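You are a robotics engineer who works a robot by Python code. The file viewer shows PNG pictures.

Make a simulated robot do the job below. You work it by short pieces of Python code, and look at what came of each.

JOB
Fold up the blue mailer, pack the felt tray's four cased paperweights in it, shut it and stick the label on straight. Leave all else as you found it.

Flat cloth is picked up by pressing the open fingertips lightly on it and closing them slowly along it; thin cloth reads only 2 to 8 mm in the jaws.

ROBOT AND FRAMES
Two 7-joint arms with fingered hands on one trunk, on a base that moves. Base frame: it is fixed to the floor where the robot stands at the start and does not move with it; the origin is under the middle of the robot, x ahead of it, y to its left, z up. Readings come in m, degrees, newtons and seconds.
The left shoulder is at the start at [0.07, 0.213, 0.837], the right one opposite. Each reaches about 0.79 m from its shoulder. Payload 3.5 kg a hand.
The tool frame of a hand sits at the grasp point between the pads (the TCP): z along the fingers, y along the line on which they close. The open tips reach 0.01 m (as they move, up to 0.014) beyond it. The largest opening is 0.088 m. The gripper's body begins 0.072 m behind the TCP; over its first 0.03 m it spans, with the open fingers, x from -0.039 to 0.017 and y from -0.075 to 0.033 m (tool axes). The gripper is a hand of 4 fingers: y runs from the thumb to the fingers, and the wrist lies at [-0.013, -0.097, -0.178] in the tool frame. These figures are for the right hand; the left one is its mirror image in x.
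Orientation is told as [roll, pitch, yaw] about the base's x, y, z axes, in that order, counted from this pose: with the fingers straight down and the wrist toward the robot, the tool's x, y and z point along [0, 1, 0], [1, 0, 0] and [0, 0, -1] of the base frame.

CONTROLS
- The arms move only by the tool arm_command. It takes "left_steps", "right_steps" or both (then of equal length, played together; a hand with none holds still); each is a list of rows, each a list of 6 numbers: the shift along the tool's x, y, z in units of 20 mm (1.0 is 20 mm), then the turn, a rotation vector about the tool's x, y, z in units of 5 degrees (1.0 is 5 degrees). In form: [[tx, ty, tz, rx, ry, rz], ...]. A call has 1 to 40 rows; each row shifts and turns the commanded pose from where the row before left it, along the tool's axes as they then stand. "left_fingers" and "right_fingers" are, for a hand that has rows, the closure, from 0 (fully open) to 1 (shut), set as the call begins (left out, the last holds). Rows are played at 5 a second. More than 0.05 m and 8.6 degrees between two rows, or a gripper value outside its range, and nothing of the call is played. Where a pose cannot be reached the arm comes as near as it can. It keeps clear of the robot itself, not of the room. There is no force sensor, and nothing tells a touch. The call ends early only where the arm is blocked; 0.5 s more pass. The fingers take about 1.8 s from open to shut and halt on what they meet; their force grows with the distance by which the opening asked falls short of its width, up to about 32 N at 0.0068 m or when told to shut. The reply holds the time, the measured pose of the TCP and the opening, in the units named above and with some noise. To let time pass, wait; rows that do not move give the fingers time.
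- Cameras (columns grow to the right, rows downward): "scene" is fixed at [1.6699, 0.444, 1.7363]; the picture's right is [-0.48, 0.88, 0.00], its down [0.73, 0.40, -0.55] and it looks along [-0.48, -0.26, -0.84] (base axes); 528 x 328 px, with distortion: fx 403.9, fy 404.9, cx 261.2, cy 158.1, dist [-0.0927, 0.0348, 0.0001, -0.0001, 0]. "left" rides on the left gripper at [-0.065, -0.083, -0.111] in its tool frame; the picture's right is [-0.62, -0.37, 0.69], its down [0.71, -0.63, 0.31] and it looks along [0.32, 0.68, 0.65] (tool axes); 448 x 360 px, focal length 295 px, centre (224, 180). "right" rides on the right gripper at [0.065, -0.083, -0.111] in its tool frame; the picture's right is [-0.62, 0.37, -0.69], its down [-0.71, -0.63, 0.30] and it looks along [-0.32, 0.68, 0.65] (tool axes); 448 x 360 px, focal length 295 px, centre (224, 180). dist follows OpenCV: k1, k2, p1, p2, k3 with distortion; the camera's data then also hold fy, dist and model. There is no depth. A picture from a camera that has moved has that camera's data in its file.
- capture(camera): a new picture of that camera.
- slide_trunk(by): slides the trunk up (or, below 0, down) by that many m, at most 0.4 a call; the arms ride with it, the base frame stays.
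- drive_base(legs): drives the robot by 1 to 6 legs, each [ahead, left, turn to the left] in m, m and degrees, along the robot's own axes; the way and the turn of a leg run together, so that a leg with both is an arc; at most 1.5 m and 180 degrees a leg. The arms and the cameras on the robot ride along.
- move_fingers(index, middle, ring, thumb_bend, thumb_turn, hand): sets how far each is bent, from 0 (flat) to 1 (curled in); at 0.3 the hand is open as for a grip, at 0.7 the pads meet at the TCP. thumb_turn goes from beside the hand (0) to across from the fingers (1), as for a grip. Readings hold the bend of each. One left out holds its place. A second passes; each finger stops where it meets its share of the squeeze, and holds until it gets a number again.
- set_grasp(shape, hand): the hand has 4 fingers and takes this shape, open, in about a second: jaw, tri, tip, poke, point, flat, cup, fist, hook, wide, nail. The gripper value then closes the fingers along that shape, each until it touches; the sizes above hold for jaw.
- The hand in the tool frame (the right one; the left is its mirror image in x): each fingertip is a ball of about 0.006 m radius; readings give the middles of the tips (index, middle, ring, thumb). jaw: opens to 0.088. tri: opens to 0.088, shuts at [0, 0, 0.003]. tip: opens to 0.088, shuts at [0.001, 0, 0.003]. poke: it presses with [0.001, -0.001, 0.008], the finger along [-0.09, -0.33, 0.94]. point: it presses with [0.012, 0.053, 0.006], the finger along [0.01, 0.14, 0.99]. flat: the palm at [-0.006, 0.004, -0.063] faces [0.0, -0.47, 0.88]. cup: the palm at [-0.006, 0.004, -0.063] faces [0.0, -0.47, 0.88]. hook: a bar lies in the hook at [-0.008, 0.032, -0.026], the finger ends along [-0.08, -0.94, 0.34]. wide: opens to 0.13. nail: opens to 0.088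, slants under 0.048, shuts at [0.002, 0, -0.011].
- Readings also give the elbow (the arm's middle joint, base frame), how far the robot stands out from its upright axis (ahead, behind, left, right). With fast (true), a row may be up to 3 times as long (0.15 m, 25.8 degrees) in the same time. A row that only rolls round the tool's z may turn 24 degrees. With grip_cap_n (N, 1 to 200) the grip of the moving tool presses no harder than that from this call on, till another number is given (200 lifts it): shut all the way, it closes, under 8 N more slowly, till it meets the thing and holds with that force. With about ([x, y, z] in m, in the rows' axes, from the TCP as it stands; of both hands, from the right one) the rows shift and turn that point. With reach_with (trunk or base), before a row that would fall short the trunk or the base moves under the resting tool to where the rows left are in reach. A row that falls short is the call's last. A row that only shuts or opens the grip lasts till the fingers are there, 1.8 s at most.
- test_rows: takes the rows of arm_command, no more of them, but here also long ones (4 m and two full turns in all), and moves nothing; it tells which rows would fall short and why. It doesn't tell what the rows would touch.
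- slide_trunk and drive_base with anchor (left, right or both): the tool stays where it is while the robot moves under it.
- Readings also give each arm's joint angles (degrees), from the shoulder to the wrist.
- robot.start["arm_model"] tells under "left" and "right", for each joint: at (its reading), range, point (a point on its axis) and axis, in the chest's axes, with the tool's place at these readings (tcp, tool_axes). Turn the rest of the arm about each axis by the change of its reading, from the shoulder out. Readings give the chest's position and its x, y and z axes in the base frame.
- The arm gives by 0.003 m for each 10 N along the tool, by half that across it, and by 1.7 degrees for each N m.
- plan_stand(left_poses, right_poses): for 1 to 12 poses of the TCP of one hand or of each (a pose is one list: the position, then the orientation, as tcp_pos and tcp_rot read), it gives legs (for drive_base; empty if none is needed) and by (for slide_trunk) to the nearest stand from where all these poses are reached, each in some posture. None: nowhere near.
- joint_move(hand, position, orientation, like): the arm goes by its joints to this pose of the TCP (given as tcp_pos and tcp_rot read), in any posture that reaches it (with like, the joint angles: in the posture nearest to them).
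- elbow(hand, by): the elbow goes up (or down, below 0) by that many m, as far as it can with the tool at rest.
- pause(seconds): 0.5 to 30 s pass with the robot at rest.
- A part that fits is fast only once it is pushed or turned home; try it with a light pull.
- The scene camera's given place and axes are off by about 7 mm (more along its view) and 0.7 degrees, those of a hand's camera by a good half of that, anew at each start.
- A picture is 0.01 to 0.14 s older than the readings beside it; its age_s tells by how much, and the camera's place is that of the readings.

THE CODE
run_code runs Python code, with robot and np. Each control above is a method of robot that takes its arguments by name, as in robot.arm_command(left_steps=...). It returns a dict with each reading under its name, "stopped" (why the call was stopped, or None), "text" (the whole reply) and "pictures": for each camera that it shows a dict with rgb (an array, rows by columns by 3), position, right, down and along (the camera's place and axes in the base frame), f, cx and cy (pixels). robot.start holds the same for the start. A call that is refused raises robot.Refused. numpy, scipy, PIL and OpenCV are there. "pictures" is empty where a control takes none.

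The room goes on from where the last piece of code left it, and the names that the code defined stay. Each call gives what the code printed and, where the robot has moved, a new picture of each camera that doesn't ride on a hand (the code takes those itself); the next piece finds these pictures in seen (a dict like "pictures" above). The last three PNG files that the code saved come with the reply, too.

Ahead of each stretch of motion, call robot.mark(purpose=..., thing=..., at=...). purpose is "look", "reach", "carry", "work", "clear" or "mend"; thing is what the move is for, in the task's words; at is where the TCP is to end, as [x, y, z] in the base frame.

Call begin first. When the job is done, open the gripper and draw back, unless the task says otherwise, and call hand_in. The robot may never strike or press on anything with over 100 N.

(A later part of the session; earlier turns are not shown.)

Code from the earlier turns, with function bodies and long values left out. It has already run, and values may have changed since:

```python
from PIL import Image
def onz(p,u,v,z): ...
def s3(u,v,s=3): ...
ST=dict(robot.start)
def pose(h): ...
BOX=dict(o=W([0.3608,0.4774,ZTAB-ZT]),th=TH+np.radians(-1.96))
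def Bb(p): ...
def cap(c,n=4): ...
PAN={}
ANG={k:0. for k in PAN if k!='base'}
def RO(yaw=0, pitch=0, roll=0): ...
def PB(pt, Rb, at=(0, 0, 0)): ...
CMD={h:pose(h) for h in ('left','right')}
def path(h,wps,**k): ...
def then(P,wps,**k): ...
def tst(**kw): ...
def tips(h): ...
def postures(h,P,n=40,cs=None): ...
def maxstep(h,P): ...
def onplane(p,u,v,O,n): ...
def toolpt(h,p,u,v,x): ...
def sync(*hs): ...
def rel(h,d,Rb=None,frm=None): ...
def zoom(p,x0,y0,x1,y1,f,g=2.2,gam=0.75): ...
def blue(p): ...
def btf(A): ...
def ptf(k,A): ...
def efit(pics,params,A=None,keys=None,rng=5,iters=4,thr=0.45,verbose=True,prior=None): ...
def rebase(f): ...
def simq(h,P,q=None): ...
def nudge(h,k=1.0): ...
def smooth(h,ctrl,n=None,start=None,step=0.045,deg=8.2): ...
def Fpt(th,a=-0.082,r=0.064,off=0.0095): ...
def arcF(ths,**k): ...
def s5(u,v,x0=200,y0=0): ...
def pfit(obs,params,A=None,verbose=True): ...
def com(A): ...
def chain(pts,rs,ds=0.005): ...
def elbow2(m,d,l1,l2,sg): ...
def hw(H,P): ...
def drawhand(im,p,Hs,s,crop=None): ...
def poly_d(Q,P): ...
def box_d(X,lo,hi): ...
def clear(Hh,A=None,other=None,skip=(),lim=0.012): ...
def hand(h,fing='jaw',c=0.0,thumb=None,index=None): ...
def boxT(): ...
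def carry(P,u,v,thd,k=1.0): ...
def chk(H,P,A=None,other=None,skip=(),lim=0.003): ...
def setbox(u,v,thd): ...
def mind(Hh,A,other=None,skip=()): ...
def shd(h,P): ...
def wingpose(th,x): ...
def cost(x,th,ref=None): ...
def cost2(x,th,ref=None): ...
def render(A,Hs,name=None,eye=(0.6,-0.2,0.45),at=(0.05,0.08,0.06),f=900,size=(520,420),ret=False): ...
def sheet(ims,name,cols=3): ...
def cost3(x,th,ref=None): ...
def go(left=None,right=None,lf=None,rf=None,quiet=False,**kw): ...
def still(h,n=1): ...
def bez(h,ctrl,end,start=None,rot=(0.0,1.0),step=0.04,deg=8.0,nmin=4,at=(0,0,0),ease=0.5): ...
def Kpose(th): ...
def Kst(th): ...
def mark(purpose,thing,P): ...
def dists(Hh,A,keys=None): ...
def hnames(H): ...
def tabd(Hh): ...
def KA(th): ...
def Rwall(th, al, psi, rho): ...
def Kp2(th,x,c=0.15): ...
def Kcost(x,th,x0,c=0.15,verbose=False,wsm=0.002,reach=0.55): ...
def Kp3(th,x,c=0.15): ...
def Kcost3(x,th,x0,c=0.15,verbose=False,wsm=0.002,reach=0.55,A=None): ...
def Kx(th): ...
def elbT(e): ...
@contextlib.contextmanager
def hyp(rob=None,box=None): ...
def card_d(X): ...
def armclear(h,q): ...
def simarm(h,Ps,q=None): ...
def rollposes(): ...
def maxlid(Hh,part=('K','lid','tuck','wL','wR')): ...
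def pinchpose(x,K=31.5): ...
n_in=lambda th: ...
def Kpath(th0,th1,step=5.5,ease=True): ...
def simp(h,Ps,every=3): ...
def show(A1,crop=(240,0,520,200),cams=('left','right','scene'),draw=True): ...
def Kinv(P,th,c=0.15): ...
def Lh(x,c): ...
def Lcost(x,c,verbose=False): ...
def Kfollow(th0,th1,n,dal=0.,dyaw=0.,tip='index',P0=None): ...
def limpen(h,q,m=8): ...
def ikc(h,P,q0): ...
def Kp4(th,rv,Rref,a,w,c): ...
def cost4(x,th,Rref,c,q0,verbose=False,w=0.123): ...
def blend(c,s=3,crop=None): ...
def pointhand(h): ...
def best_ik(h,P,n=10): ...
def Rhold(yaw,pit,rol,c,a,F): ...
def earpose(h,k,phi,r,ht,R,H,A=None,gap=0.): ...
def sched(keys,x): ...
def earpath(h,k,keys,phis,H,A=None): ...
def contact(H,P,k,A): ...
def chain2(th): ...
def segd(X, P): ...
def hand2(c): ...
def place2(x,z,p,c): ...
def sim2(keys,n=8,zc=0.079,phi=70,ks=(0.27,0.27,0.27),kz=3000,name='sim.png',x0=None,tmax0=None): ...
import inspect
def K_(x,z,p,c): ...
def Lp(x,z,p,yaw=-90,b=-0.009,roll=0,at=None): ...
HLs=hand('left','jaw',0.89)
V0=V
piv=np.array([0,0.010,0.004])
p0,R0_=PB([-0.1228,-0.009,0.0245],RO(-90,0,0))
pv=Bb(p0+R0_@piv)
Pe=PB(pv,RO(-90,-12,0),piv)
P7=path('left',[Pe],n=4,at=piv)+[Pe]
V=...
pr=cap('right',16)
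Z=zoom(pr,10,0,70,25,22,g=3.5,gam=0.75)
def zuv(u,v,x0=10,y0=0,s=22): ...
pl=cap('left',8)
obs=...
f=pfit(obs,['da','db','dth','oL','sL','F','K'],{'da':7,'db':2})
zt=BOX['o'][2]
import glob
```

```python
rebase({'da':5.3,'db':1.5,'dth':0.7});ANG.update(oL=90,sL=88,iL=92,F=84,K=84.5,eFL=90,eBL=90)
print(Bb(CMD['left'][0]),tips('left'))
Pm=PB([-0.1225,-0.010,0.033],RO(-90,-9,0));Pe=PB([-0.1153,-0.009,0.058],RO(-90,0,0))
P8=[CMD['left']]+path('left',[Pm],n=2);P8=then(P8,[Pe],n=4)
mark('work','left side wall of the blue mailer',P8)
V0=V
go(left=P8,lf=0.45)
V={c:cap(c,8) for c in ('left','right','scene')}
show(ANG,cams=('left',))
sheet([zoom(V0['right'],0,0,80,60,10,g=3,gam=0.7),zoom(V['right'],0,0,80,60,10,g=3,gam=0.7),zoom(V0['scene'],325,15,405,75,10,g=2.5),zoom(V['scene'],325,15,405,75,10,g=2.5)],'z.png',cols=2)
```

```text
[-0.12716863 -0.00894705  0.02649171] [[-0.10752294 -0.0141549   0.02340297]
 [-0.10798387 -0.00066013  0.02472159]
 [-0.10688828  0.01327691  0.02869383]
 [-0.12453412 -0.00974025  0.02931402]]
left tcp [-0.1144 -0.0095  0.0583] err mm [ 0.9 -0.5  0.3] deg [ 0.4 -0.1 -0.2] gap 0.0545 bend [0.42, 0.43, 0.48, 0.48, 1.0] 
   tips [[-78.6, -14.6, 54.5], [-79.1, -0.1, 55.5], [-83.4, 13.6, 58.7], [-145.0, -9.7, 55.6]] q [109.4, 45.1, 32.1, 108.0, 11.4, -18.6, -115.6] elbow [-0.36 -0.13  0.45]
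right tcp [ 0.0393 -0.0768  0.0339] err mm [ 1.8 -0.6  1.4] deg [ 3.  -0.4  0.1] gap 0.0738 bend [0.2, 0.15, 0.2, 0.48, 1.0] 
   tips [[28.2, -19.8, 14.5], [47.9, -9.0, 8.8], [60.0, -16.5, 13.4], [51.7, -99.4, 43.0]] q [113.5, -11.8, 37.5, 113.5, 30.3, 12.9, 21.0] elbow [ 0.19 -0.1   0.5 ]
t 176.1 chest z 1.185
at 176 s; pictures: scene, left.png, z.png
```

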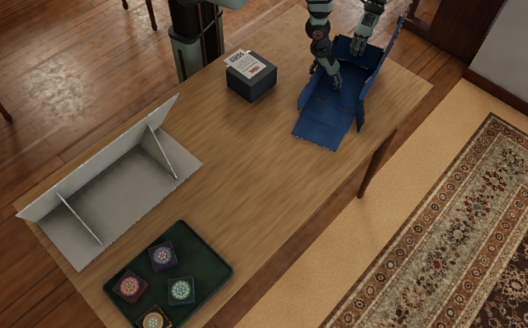

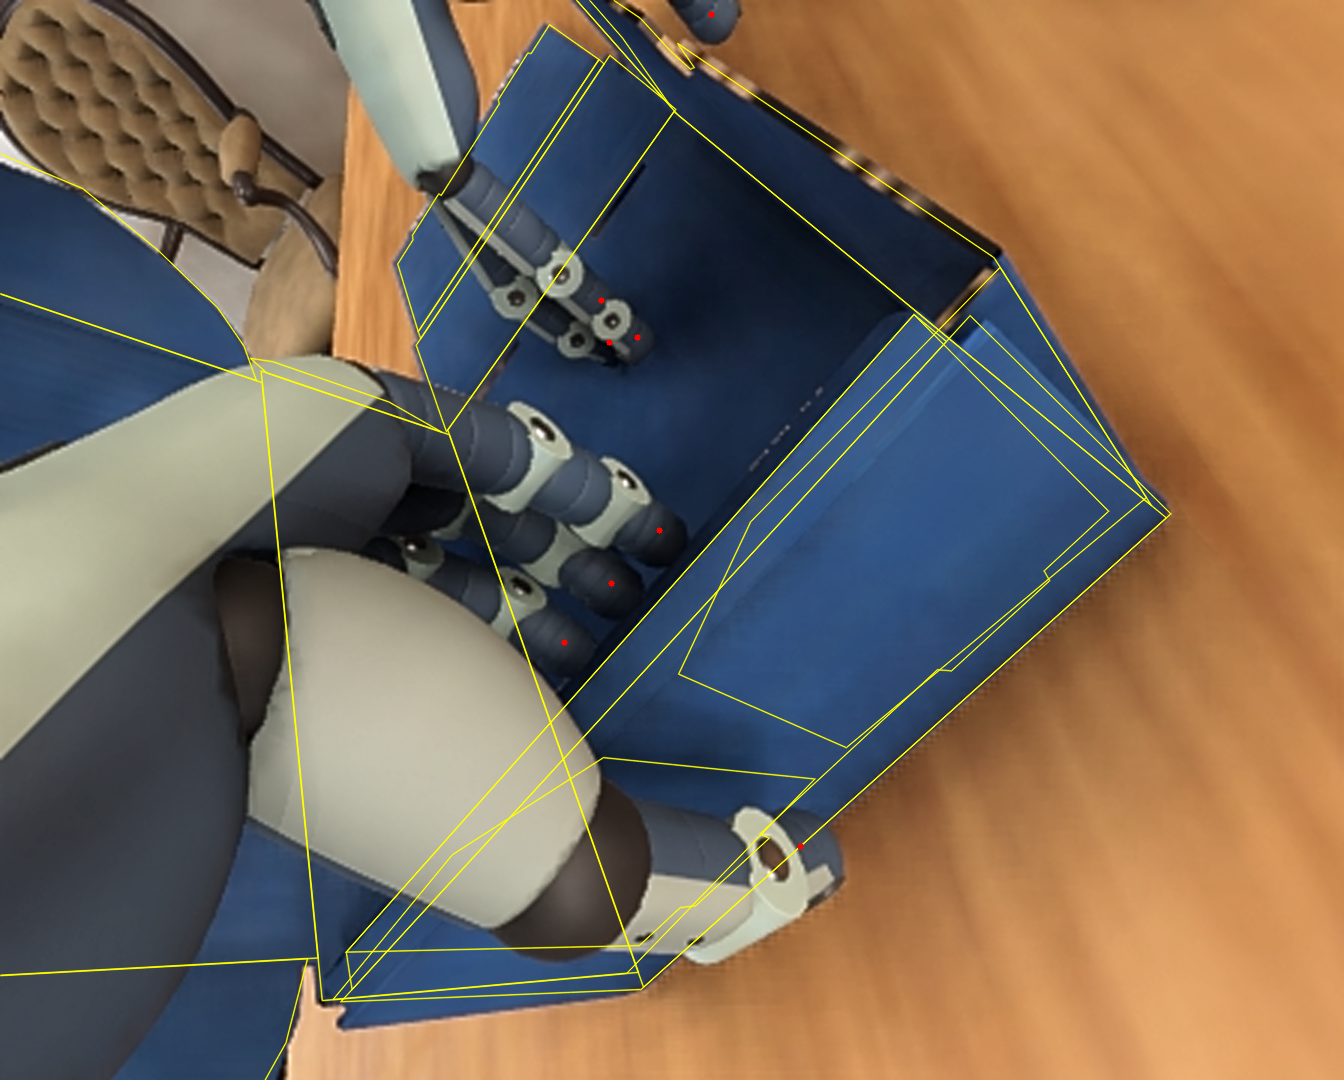

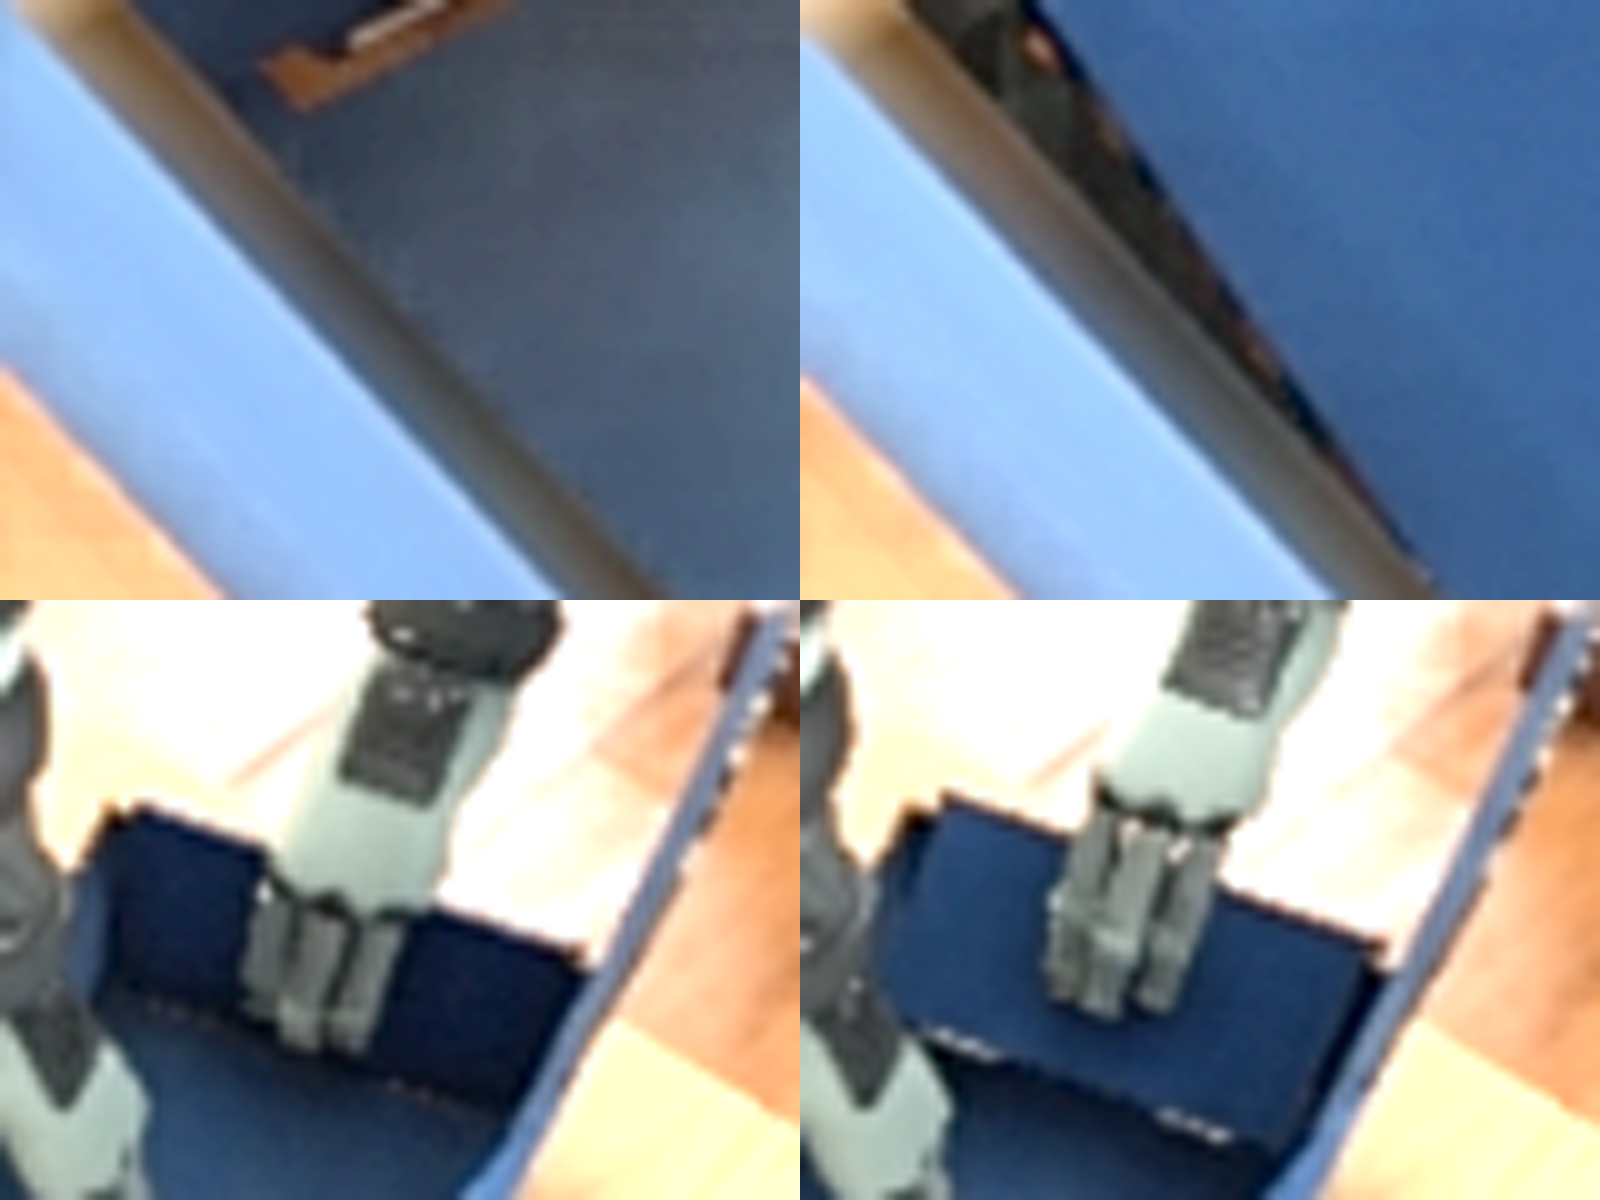

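```python
Pm=PB([-0.1165,-0.009,0.036],RO(-90,0,0));Pe=PB([-0.1215,-0.009,0.0215],RO(-90,0,0))
P9=path('left',[Pm,Pe],n=5);P9+=[Pe]*7
mark('mend','left inner wall of the blue mailer',P9)
go(left=P9,lf=1.0,grip_cap_n=22)
print(ST['left_fingertips'])
V={c:cap(c,8) for c in ('left','right','scene')}
show(ANG,cams=('left',))
sheet([zoom(V0['right'],0,0,80,60,10,g=3,gam=0.7),zoom(V['right'],0,0,80,60,10,g=3,gam=0.7),zoom(V0['scene'],325,15,405,75,10,g=2.5),zoom(V['scene'],325,15,405,75,10,g=2.5)],'z.png',cols=2)
```

```text
left tcp [-0.1204 -0.0084  0.0217] err mm [1.1 0.6 0.2] deg [ 0.4 -0.1 -0.1] gap 0.0457 bend [0.36, 0.42, 0.47, 0.64, 1.0] 
   tips [[-76.9, -13.5, 17.9], [-85.0, 1.1, 18.9], [-88.1, 14.9, 22.0], [-134.3, -8.3, 20.3]] q [103.2, 43.6, 31.3, 103.6, 7.5, -18.1, -118.2] elbow [-0.36 -0.12  0.43]
right tcp [ 0.0392 -0.0768  0.0339] err mm [ 1.7 -0.6  1.4] deg [ 3.  -0.5 -0.1] gap 0.0738 bend [0.2, 0.15, 0.2, 0.48, 1.0] 
   tips [[28.3, -19.8, 14.5], [48.1, -9.1, 8.9], [60.1, -16.5, 13.5], [51.5, -99.4, 43.0]] q [113.5, -11.8, 37.5, 113.5, 30.3, 12.9, 21.0] elbow [ 0.19 -0.1   0.5 ]
t 179.1 chest z 1.185
[[-0.0051, 0.0435, 0.0038], [0.0095, 0.0353, 0.0029], [0.0233, 0.0322, -0.0001], [0.0, -0.0139, 0.0014]]
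at 180 s; pictures: scene, left.png, z.png
```

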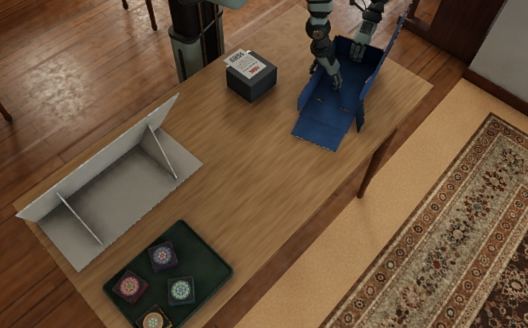

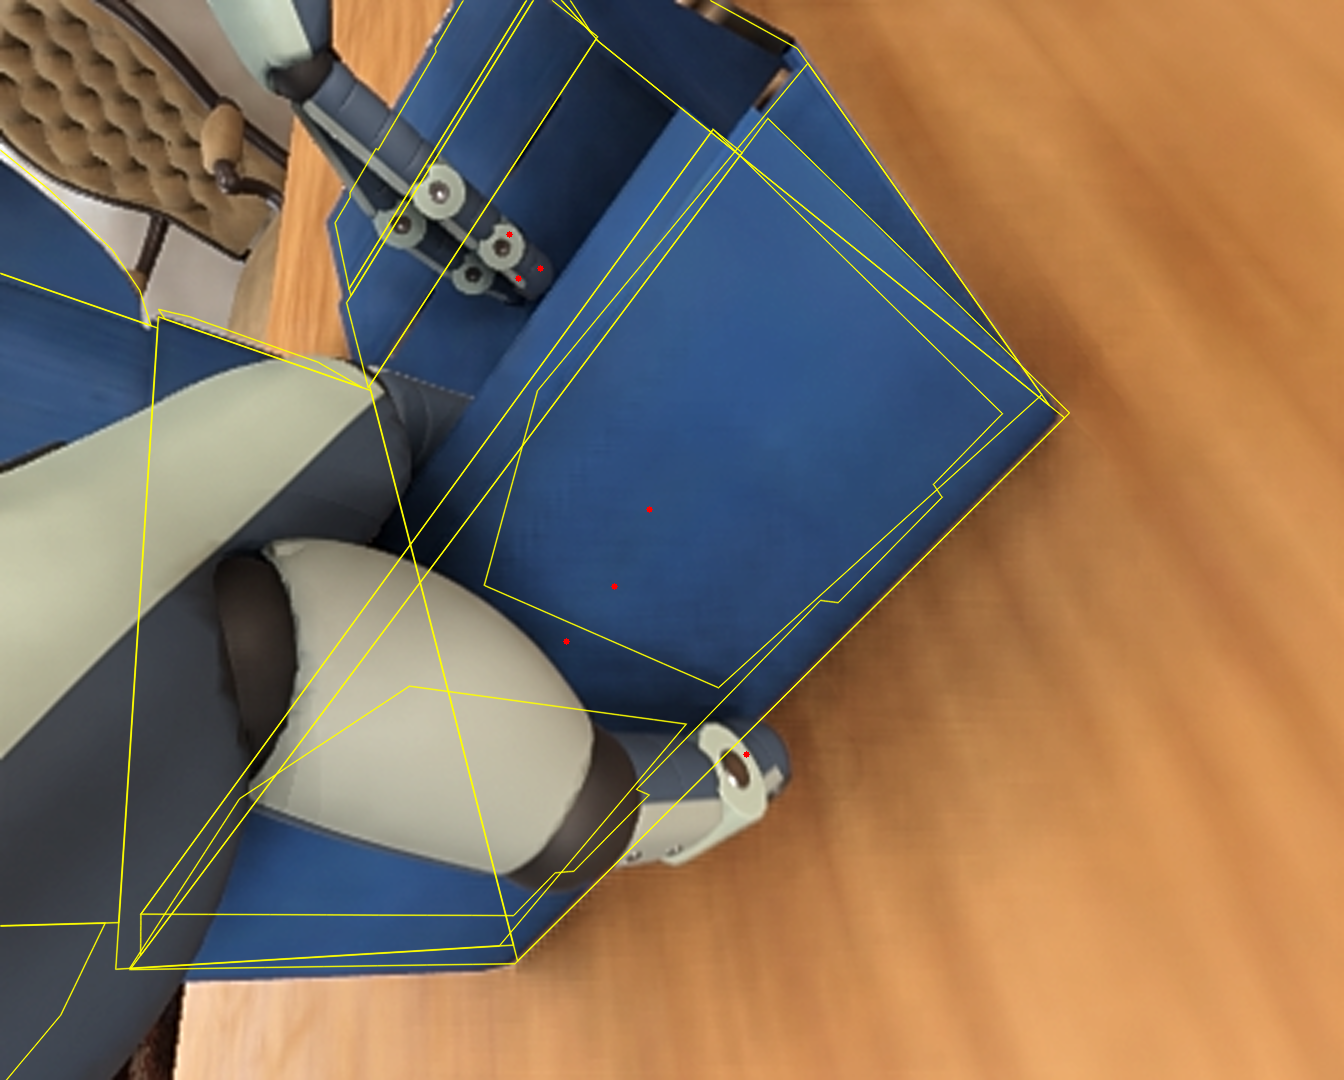

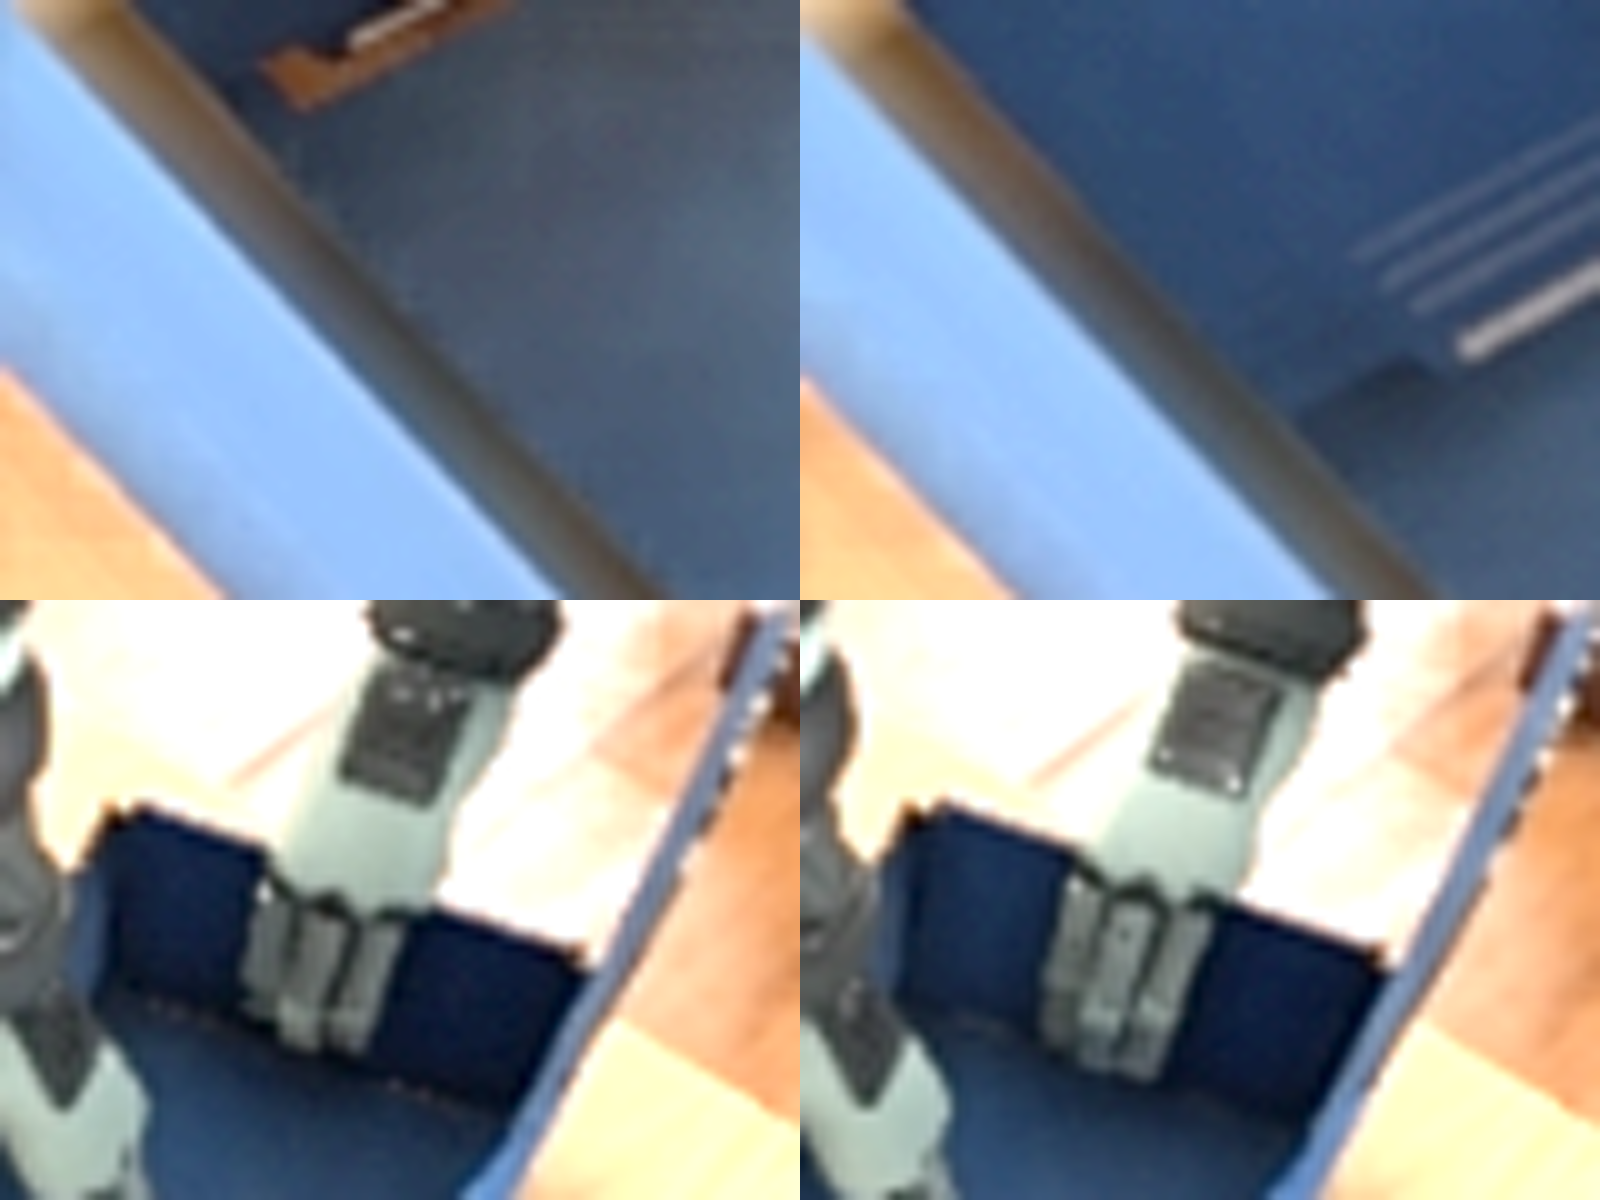

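```python
go(left=still('left',4),lf=1.0)
print(ST['left_fingertips'])
V={c:cap(c,6) for c in ('left','right','scene')}
show(ANG,cams=('left',))
sheet([zoom(V0['right'],0,0,80,60,10,g=3,gam=0.7),zoom(V['right'],0,0,80,60,10,g=3,gam=0.7),zoom(V0['scene'],325,15,405,75,10,g=2.5),zoom(V['scene'],325,15,405,75,10,g=2.5)],'z.png',cols=2)
```

```text
left tcp [-0.1267 -0.0094  0.0218] err mm [-5.2 -0.4  0.3] deg [ 0.3  0.2 -0.2] gap 0.0159 bend [0.57, 0.57, 0.57, 0.76, 1.0] 
   tips [[-105.9, -14.4, 19.1], [-105.9, 0.4, 20.8], [-105.7, 13.2, 22.1], [-122.8, -10.8, 22.5]] q [103.3, 43.8, 31.1, 103.4, 7.9, -18.3, -118.3] elbow [-0.36 -0.12  0.43]
right tcp [ 0.0385 -0.0763  0.0344] err mm [ 1.1 -0.   1.9] deg [ 3.1 -0.6 -0.1] gap 0.0738 bend [0.2, 0.15, 0.2, 0.48, 1.0] 
   tips [[27.6, -19.3, 14.9], [47.4, -8.5, 9.4], [59.4, -16.0, 14.0], [50.8, -98.9, 43.6]] q [113.5, -11.6, 37.4, 113.5, 30.2, 13.0, 20.8] elbow [ 0.19 -0.1   0.5 ]
t 181.6 chest z 1.1836
[[-0.0049, 0.0208, 0.0026], [0.0099, 0.0208, 0.001], [0.0227, 0.0209, -0.0003], [-0.0014, 0.0039, -0.0007]]
at 182 s; pictures: scene, left.png, z.png
```

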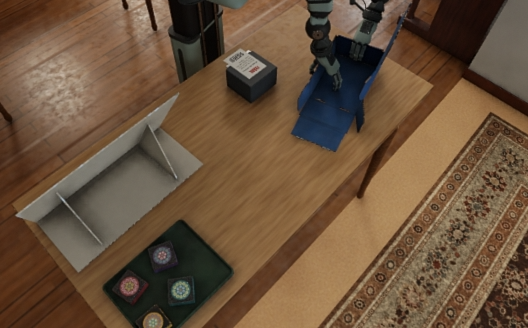

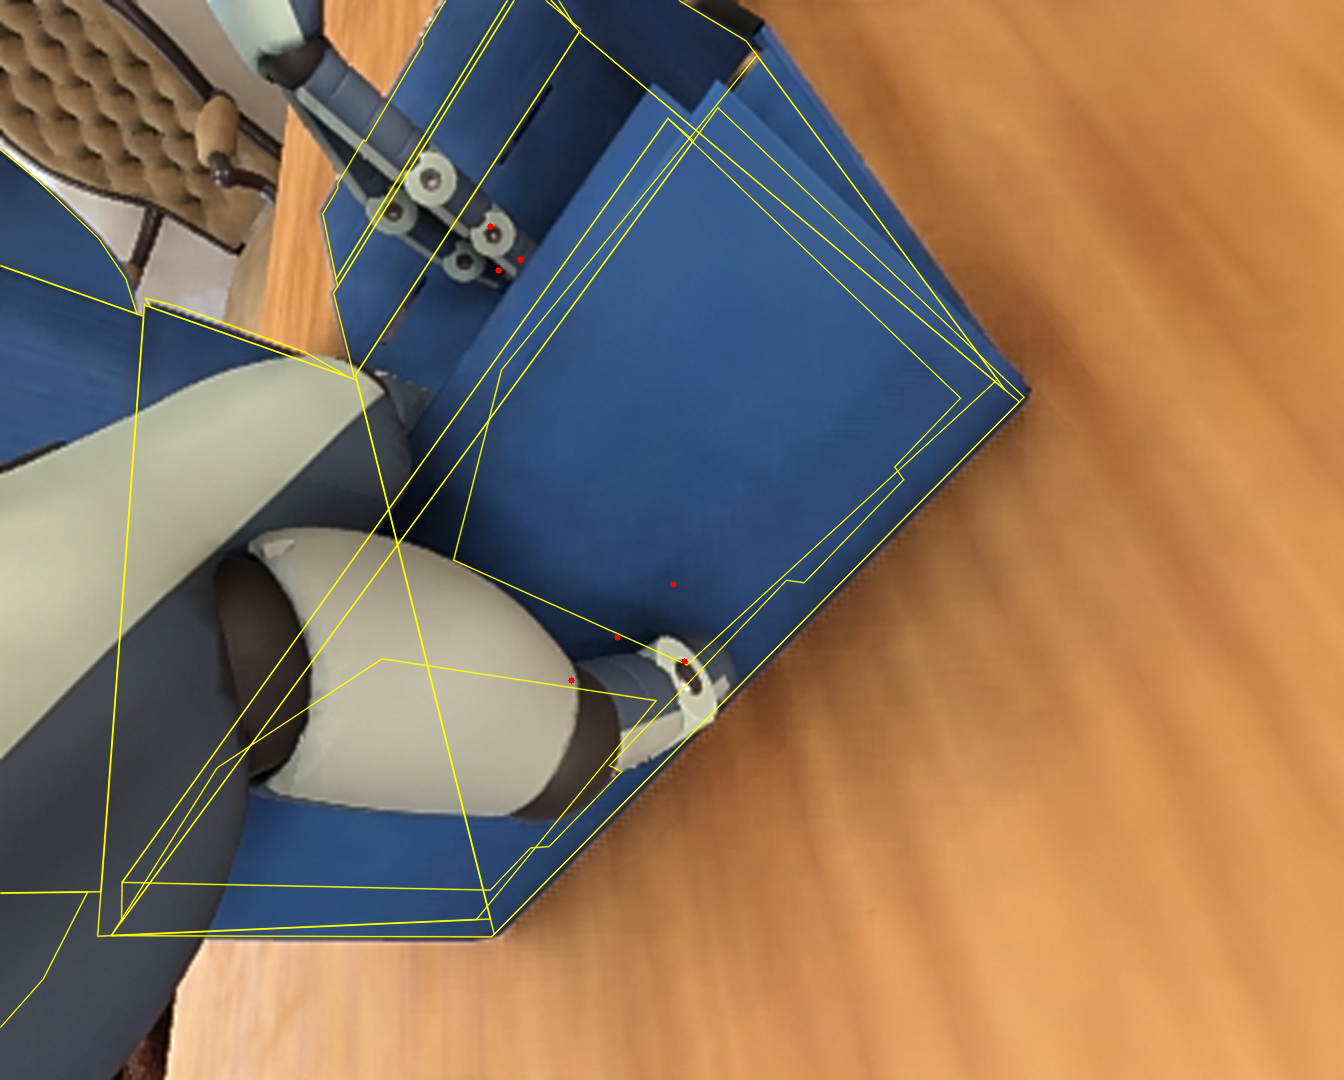

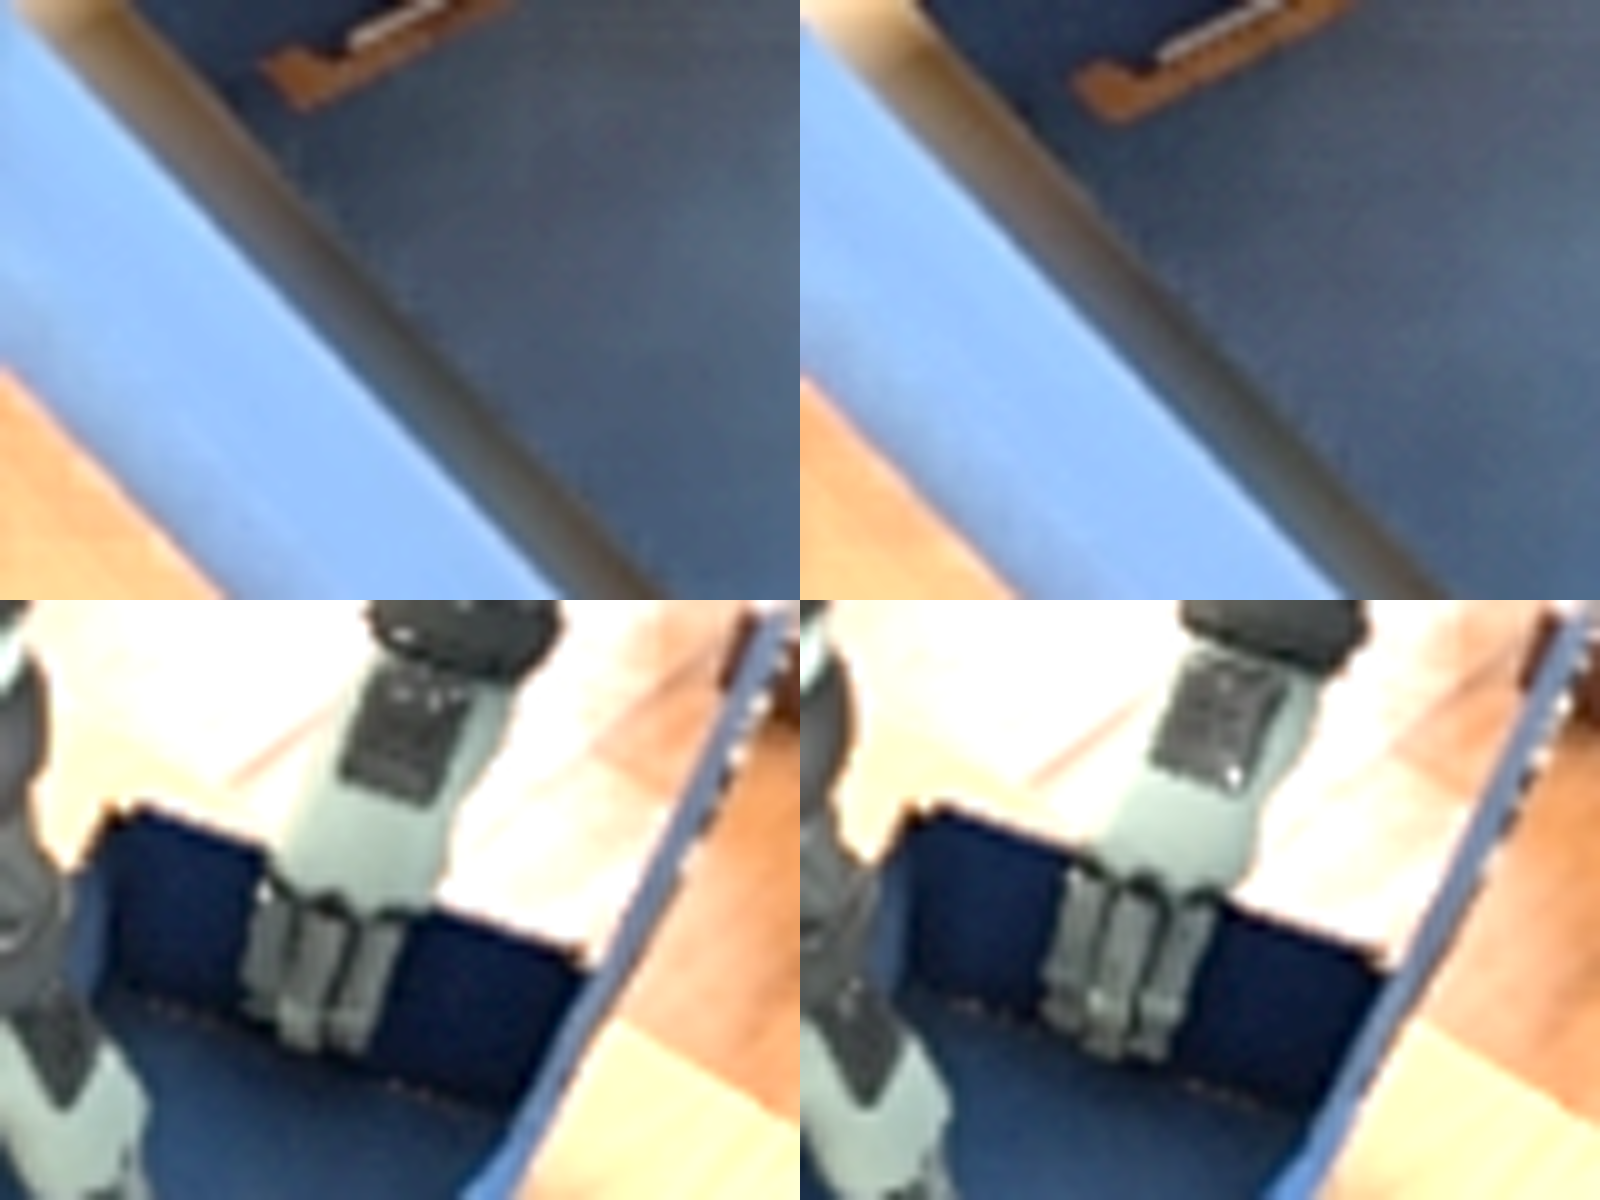

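```python
V1=V
Pe=PB([-0.1255,-0.009,0.0105],RO(-90,0,0))
P10=path('left',[Pe],n=5)+[Pe]
mark('work','left inner wall of the blue mailer',P10)
go(left=P10)
print(ST['left_fingertips'])
V={c:cap(c,6) for c in ('left','right','scene')}
show(ANG,cams=('left',))
sheet([zoom(V1['right'],0,0,80,60,10,g=3,gam=0.7),zoom(V['right'],0,0,80,60,10,g=3,gam=0.7),zoom(V1['scene'],325,15,405,75,10,g=2.5),zoom(V['scene'],325,15,405,75,10,g=2.5)],'z.png',cols=2)
```

```text
left tcp [-0.1264 -0.008   0.0181] err mm [-0.9  1.   7.6] deg [ 0.6 -0.5 -0.4] gap 0.0159 bend [0.58, 0.58, 0.58, 0.76, 1.0] 
   tips [[-105.9, -12.6, 15.4], [-106.2, 0.5, 15.6], [-106.7, 14.8, 18.9], [-122.5, -9.5, 18.8]] q [102.4, 43.9, 31.0, 102.3, 6.6, -19.0, -119.1] elbow [-0.36 -0.12  0.43]
right tcp [ 0.0392 -0.0772  0.0341] err mm [ 1.7 -1.   1.6] deg [ 3.1 -0.6 -0.1] gap 0.0738 bend [0.2, 0.14, 0.2, 0.48, 1.0] 
   tips [[28.3, -20.2, 14.6], [47.6, -9.8, 9.3], [60.0, -16.9, 13.7], [51.5, -99.8, 43.3]] q [113.3, -11.6, 37.3, 113.2, 30.1, 12.8, 20.6] elbow [ 0.19 -0.1   0.5 ]
t 182.9 chest z 1.184
[[-0.0044, 0.0205, 0.0028], [0.0087, 0.0201, 0.0028], [0.023, 0.0195, -0.0004], [-0.0014, 0.0039, -0.0007]]
at 183 s; pictures: scene, left.png, z.png
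```

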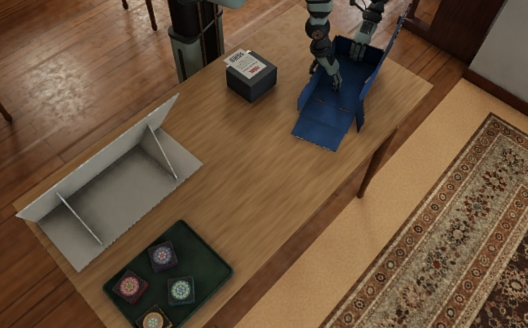

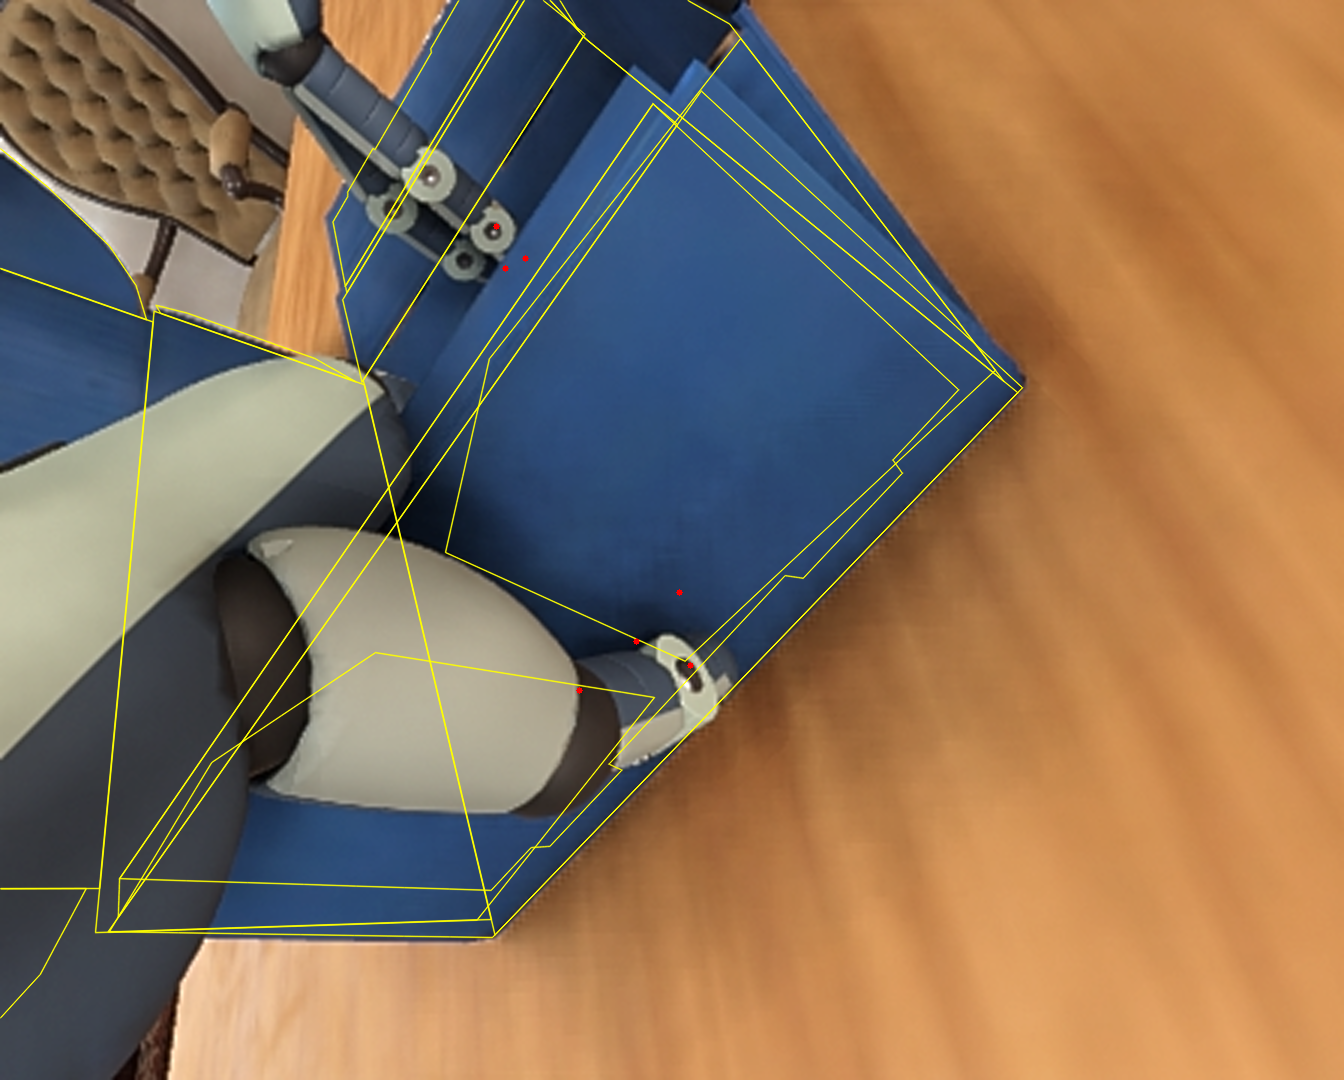

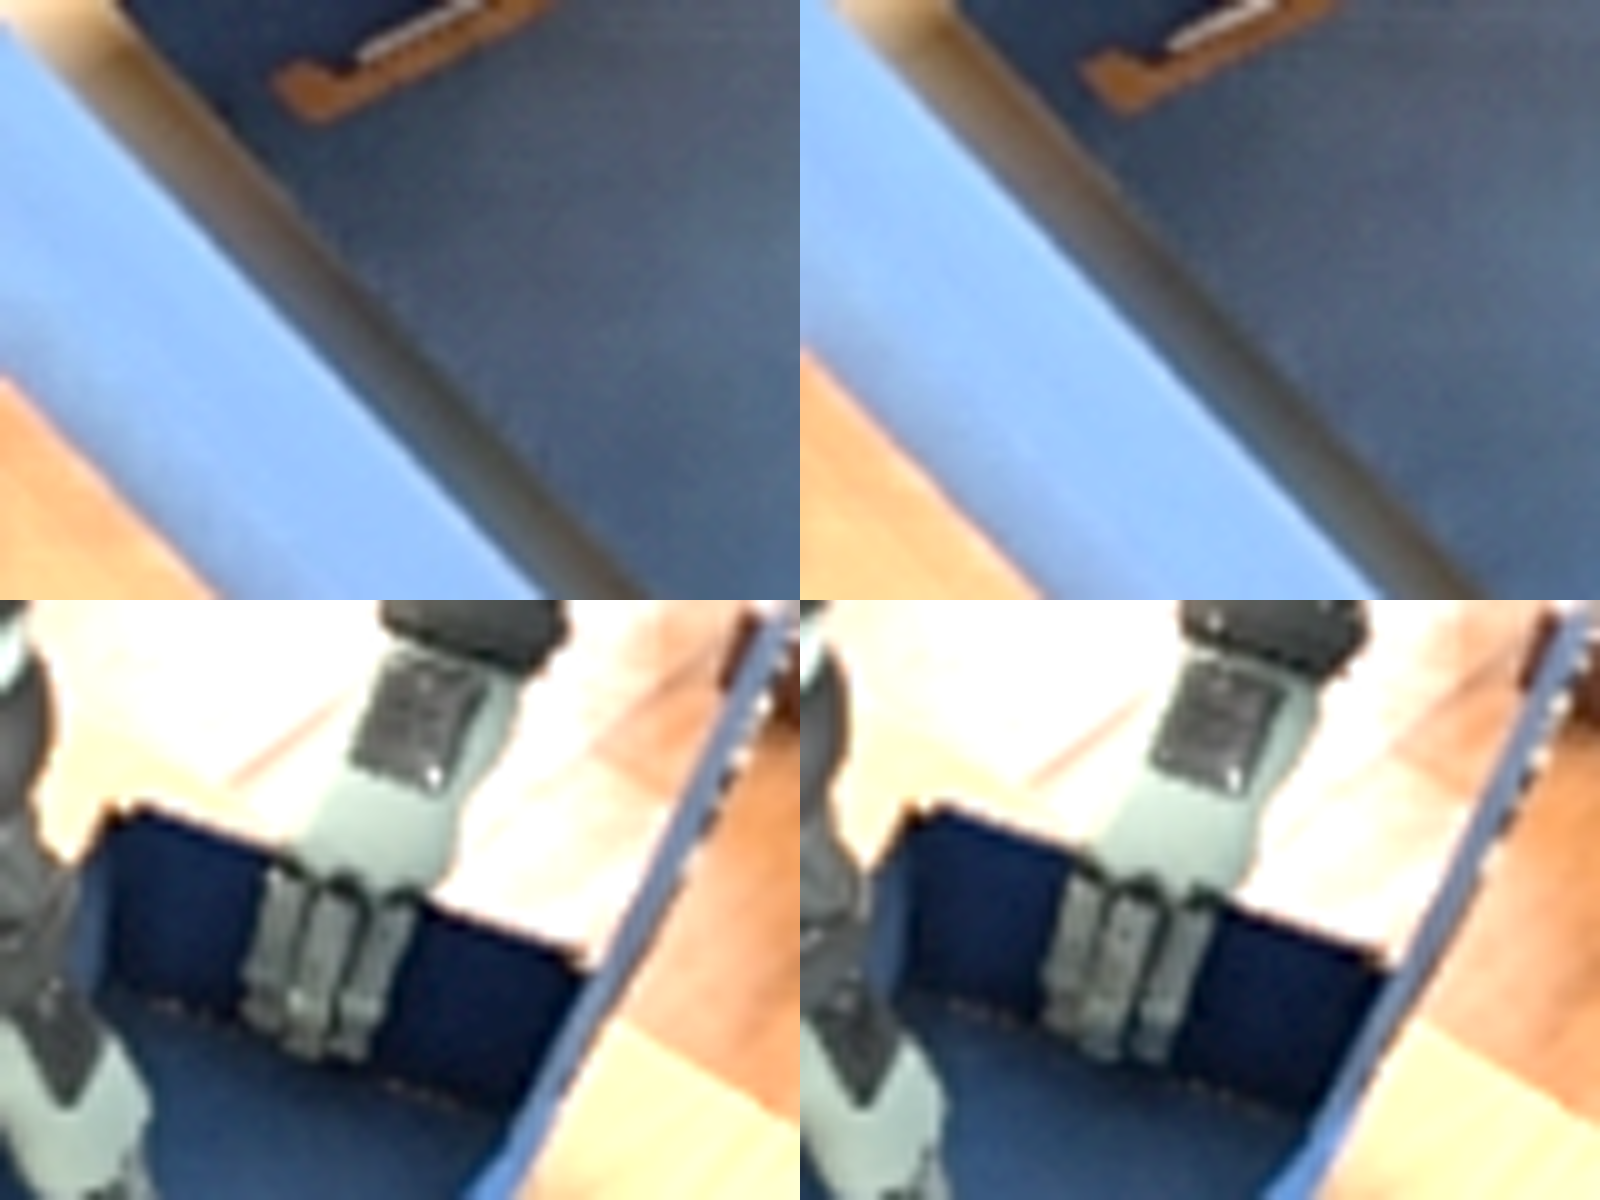

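```python
pl=cap('left',16);pr=cap('right',16)
sheet([zoom(pl,90,100,190,220,9,g=3.0,gam=0.7),zoom(pl,190,0,290,120,9,g=1.5,gam=0.8)],'left.png',cols=2)
Image.fromarray(zoom(pr,10,0,70,25,22,g=3.5,gam=0.75)).save('z.png')
p,R=pose('left')
for uv in [(410,470),(405,500),(385,530),(390,380),(408,430)]:
    print(uv,[((onplane(pl,*s3(*uv),p+R@np.array([x,0,0]),R[:,0])-p)@R*1000).round(1).tolist() for x in (-0.012,-0.005,0.005)])
print(HLs['palm'].round(4))
```

```text
(410, 470) [[-12.0, 11.6, -58.7], [-5.0, 24.3, -52.3], [5.0, 42.5, -43.1]]
(405, 500) [[-12.0, 4.2, -60.8], [-5.0, 15.9, -54.6], [5.0, 32.7, -45.8]]
(385, 530) [[-12.0, -3.5, -64.6], [-5.0, 7.2, -58.9], [5.0, 22.6, -50.9]]
(390, 380) [[-12.0, 34.6, -57.9], [-5.0, 50.4, -51.3], [5.0, 73.0, -41.9]]
(408, 430) [[-12.0, 21.9, -57.2], [-5.0, 36.0, -50.5], [5.0, 56.2, -41.0]]
[[-0.002   0.018  -0.068   0.013 ]
 [-0.002   0.012  -0.0724  0.0136]
 [-0.002   0.006  -0.0768  0.0142]
 [-0.002  -0.     -0.0811  0.0149]
 [-0.002  -0.006  -0.0855  0.0155]
 [-0.002  -0.012  -0.0899  0.0161]
 [-0.002  -0.018  -0.0942  0.0167]
 [-0.002  -0.024  -0.0986  0.0174]
 [-0.002  -0.03   -0.103   0.018 ]
 [ 0.011   0.018  -0.068   0.013 ]
 [ 0.011   0.012  -0.0724  0.0136]
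 [ 0.011   0.006  -0.0768  0.0142]
 [ 0.011  -0.     -0.0811  0.0149]
 [ 0.011  -0.006  -0.0855  0.0155]
 [ 0.011  -0.012  -0.0899  0.0161]
 [ 0.011  -0.018  -0.0942  0.0167]
 [ 0.011  -0.024  -0.0986  0.0174]
 [ 0.011  -0.03   -0.103   0.018 ]
 [ 0.024   0.018  -0.068   0.013 ]
 [ 0.024   0.012  -0.0724  0.0136]
 [ 0.024   0.006  -0.0768  0.0142]
 [ 0.024  -0.     -0.0811  0.0149]
 [ 0.024  -0.006  -0.0855  0.0155]
 [ 0.024  -0.012  -0.0899  0.0161]
 [ 0.024  -0.018  -0.0942  0.0167]
 [ 0.024  -0.024  -0.0986  0.0174]
 [ 0.024  -0.03   -0.103   0.018 ]]
at 183 s; pictures: left.png, z.png
```

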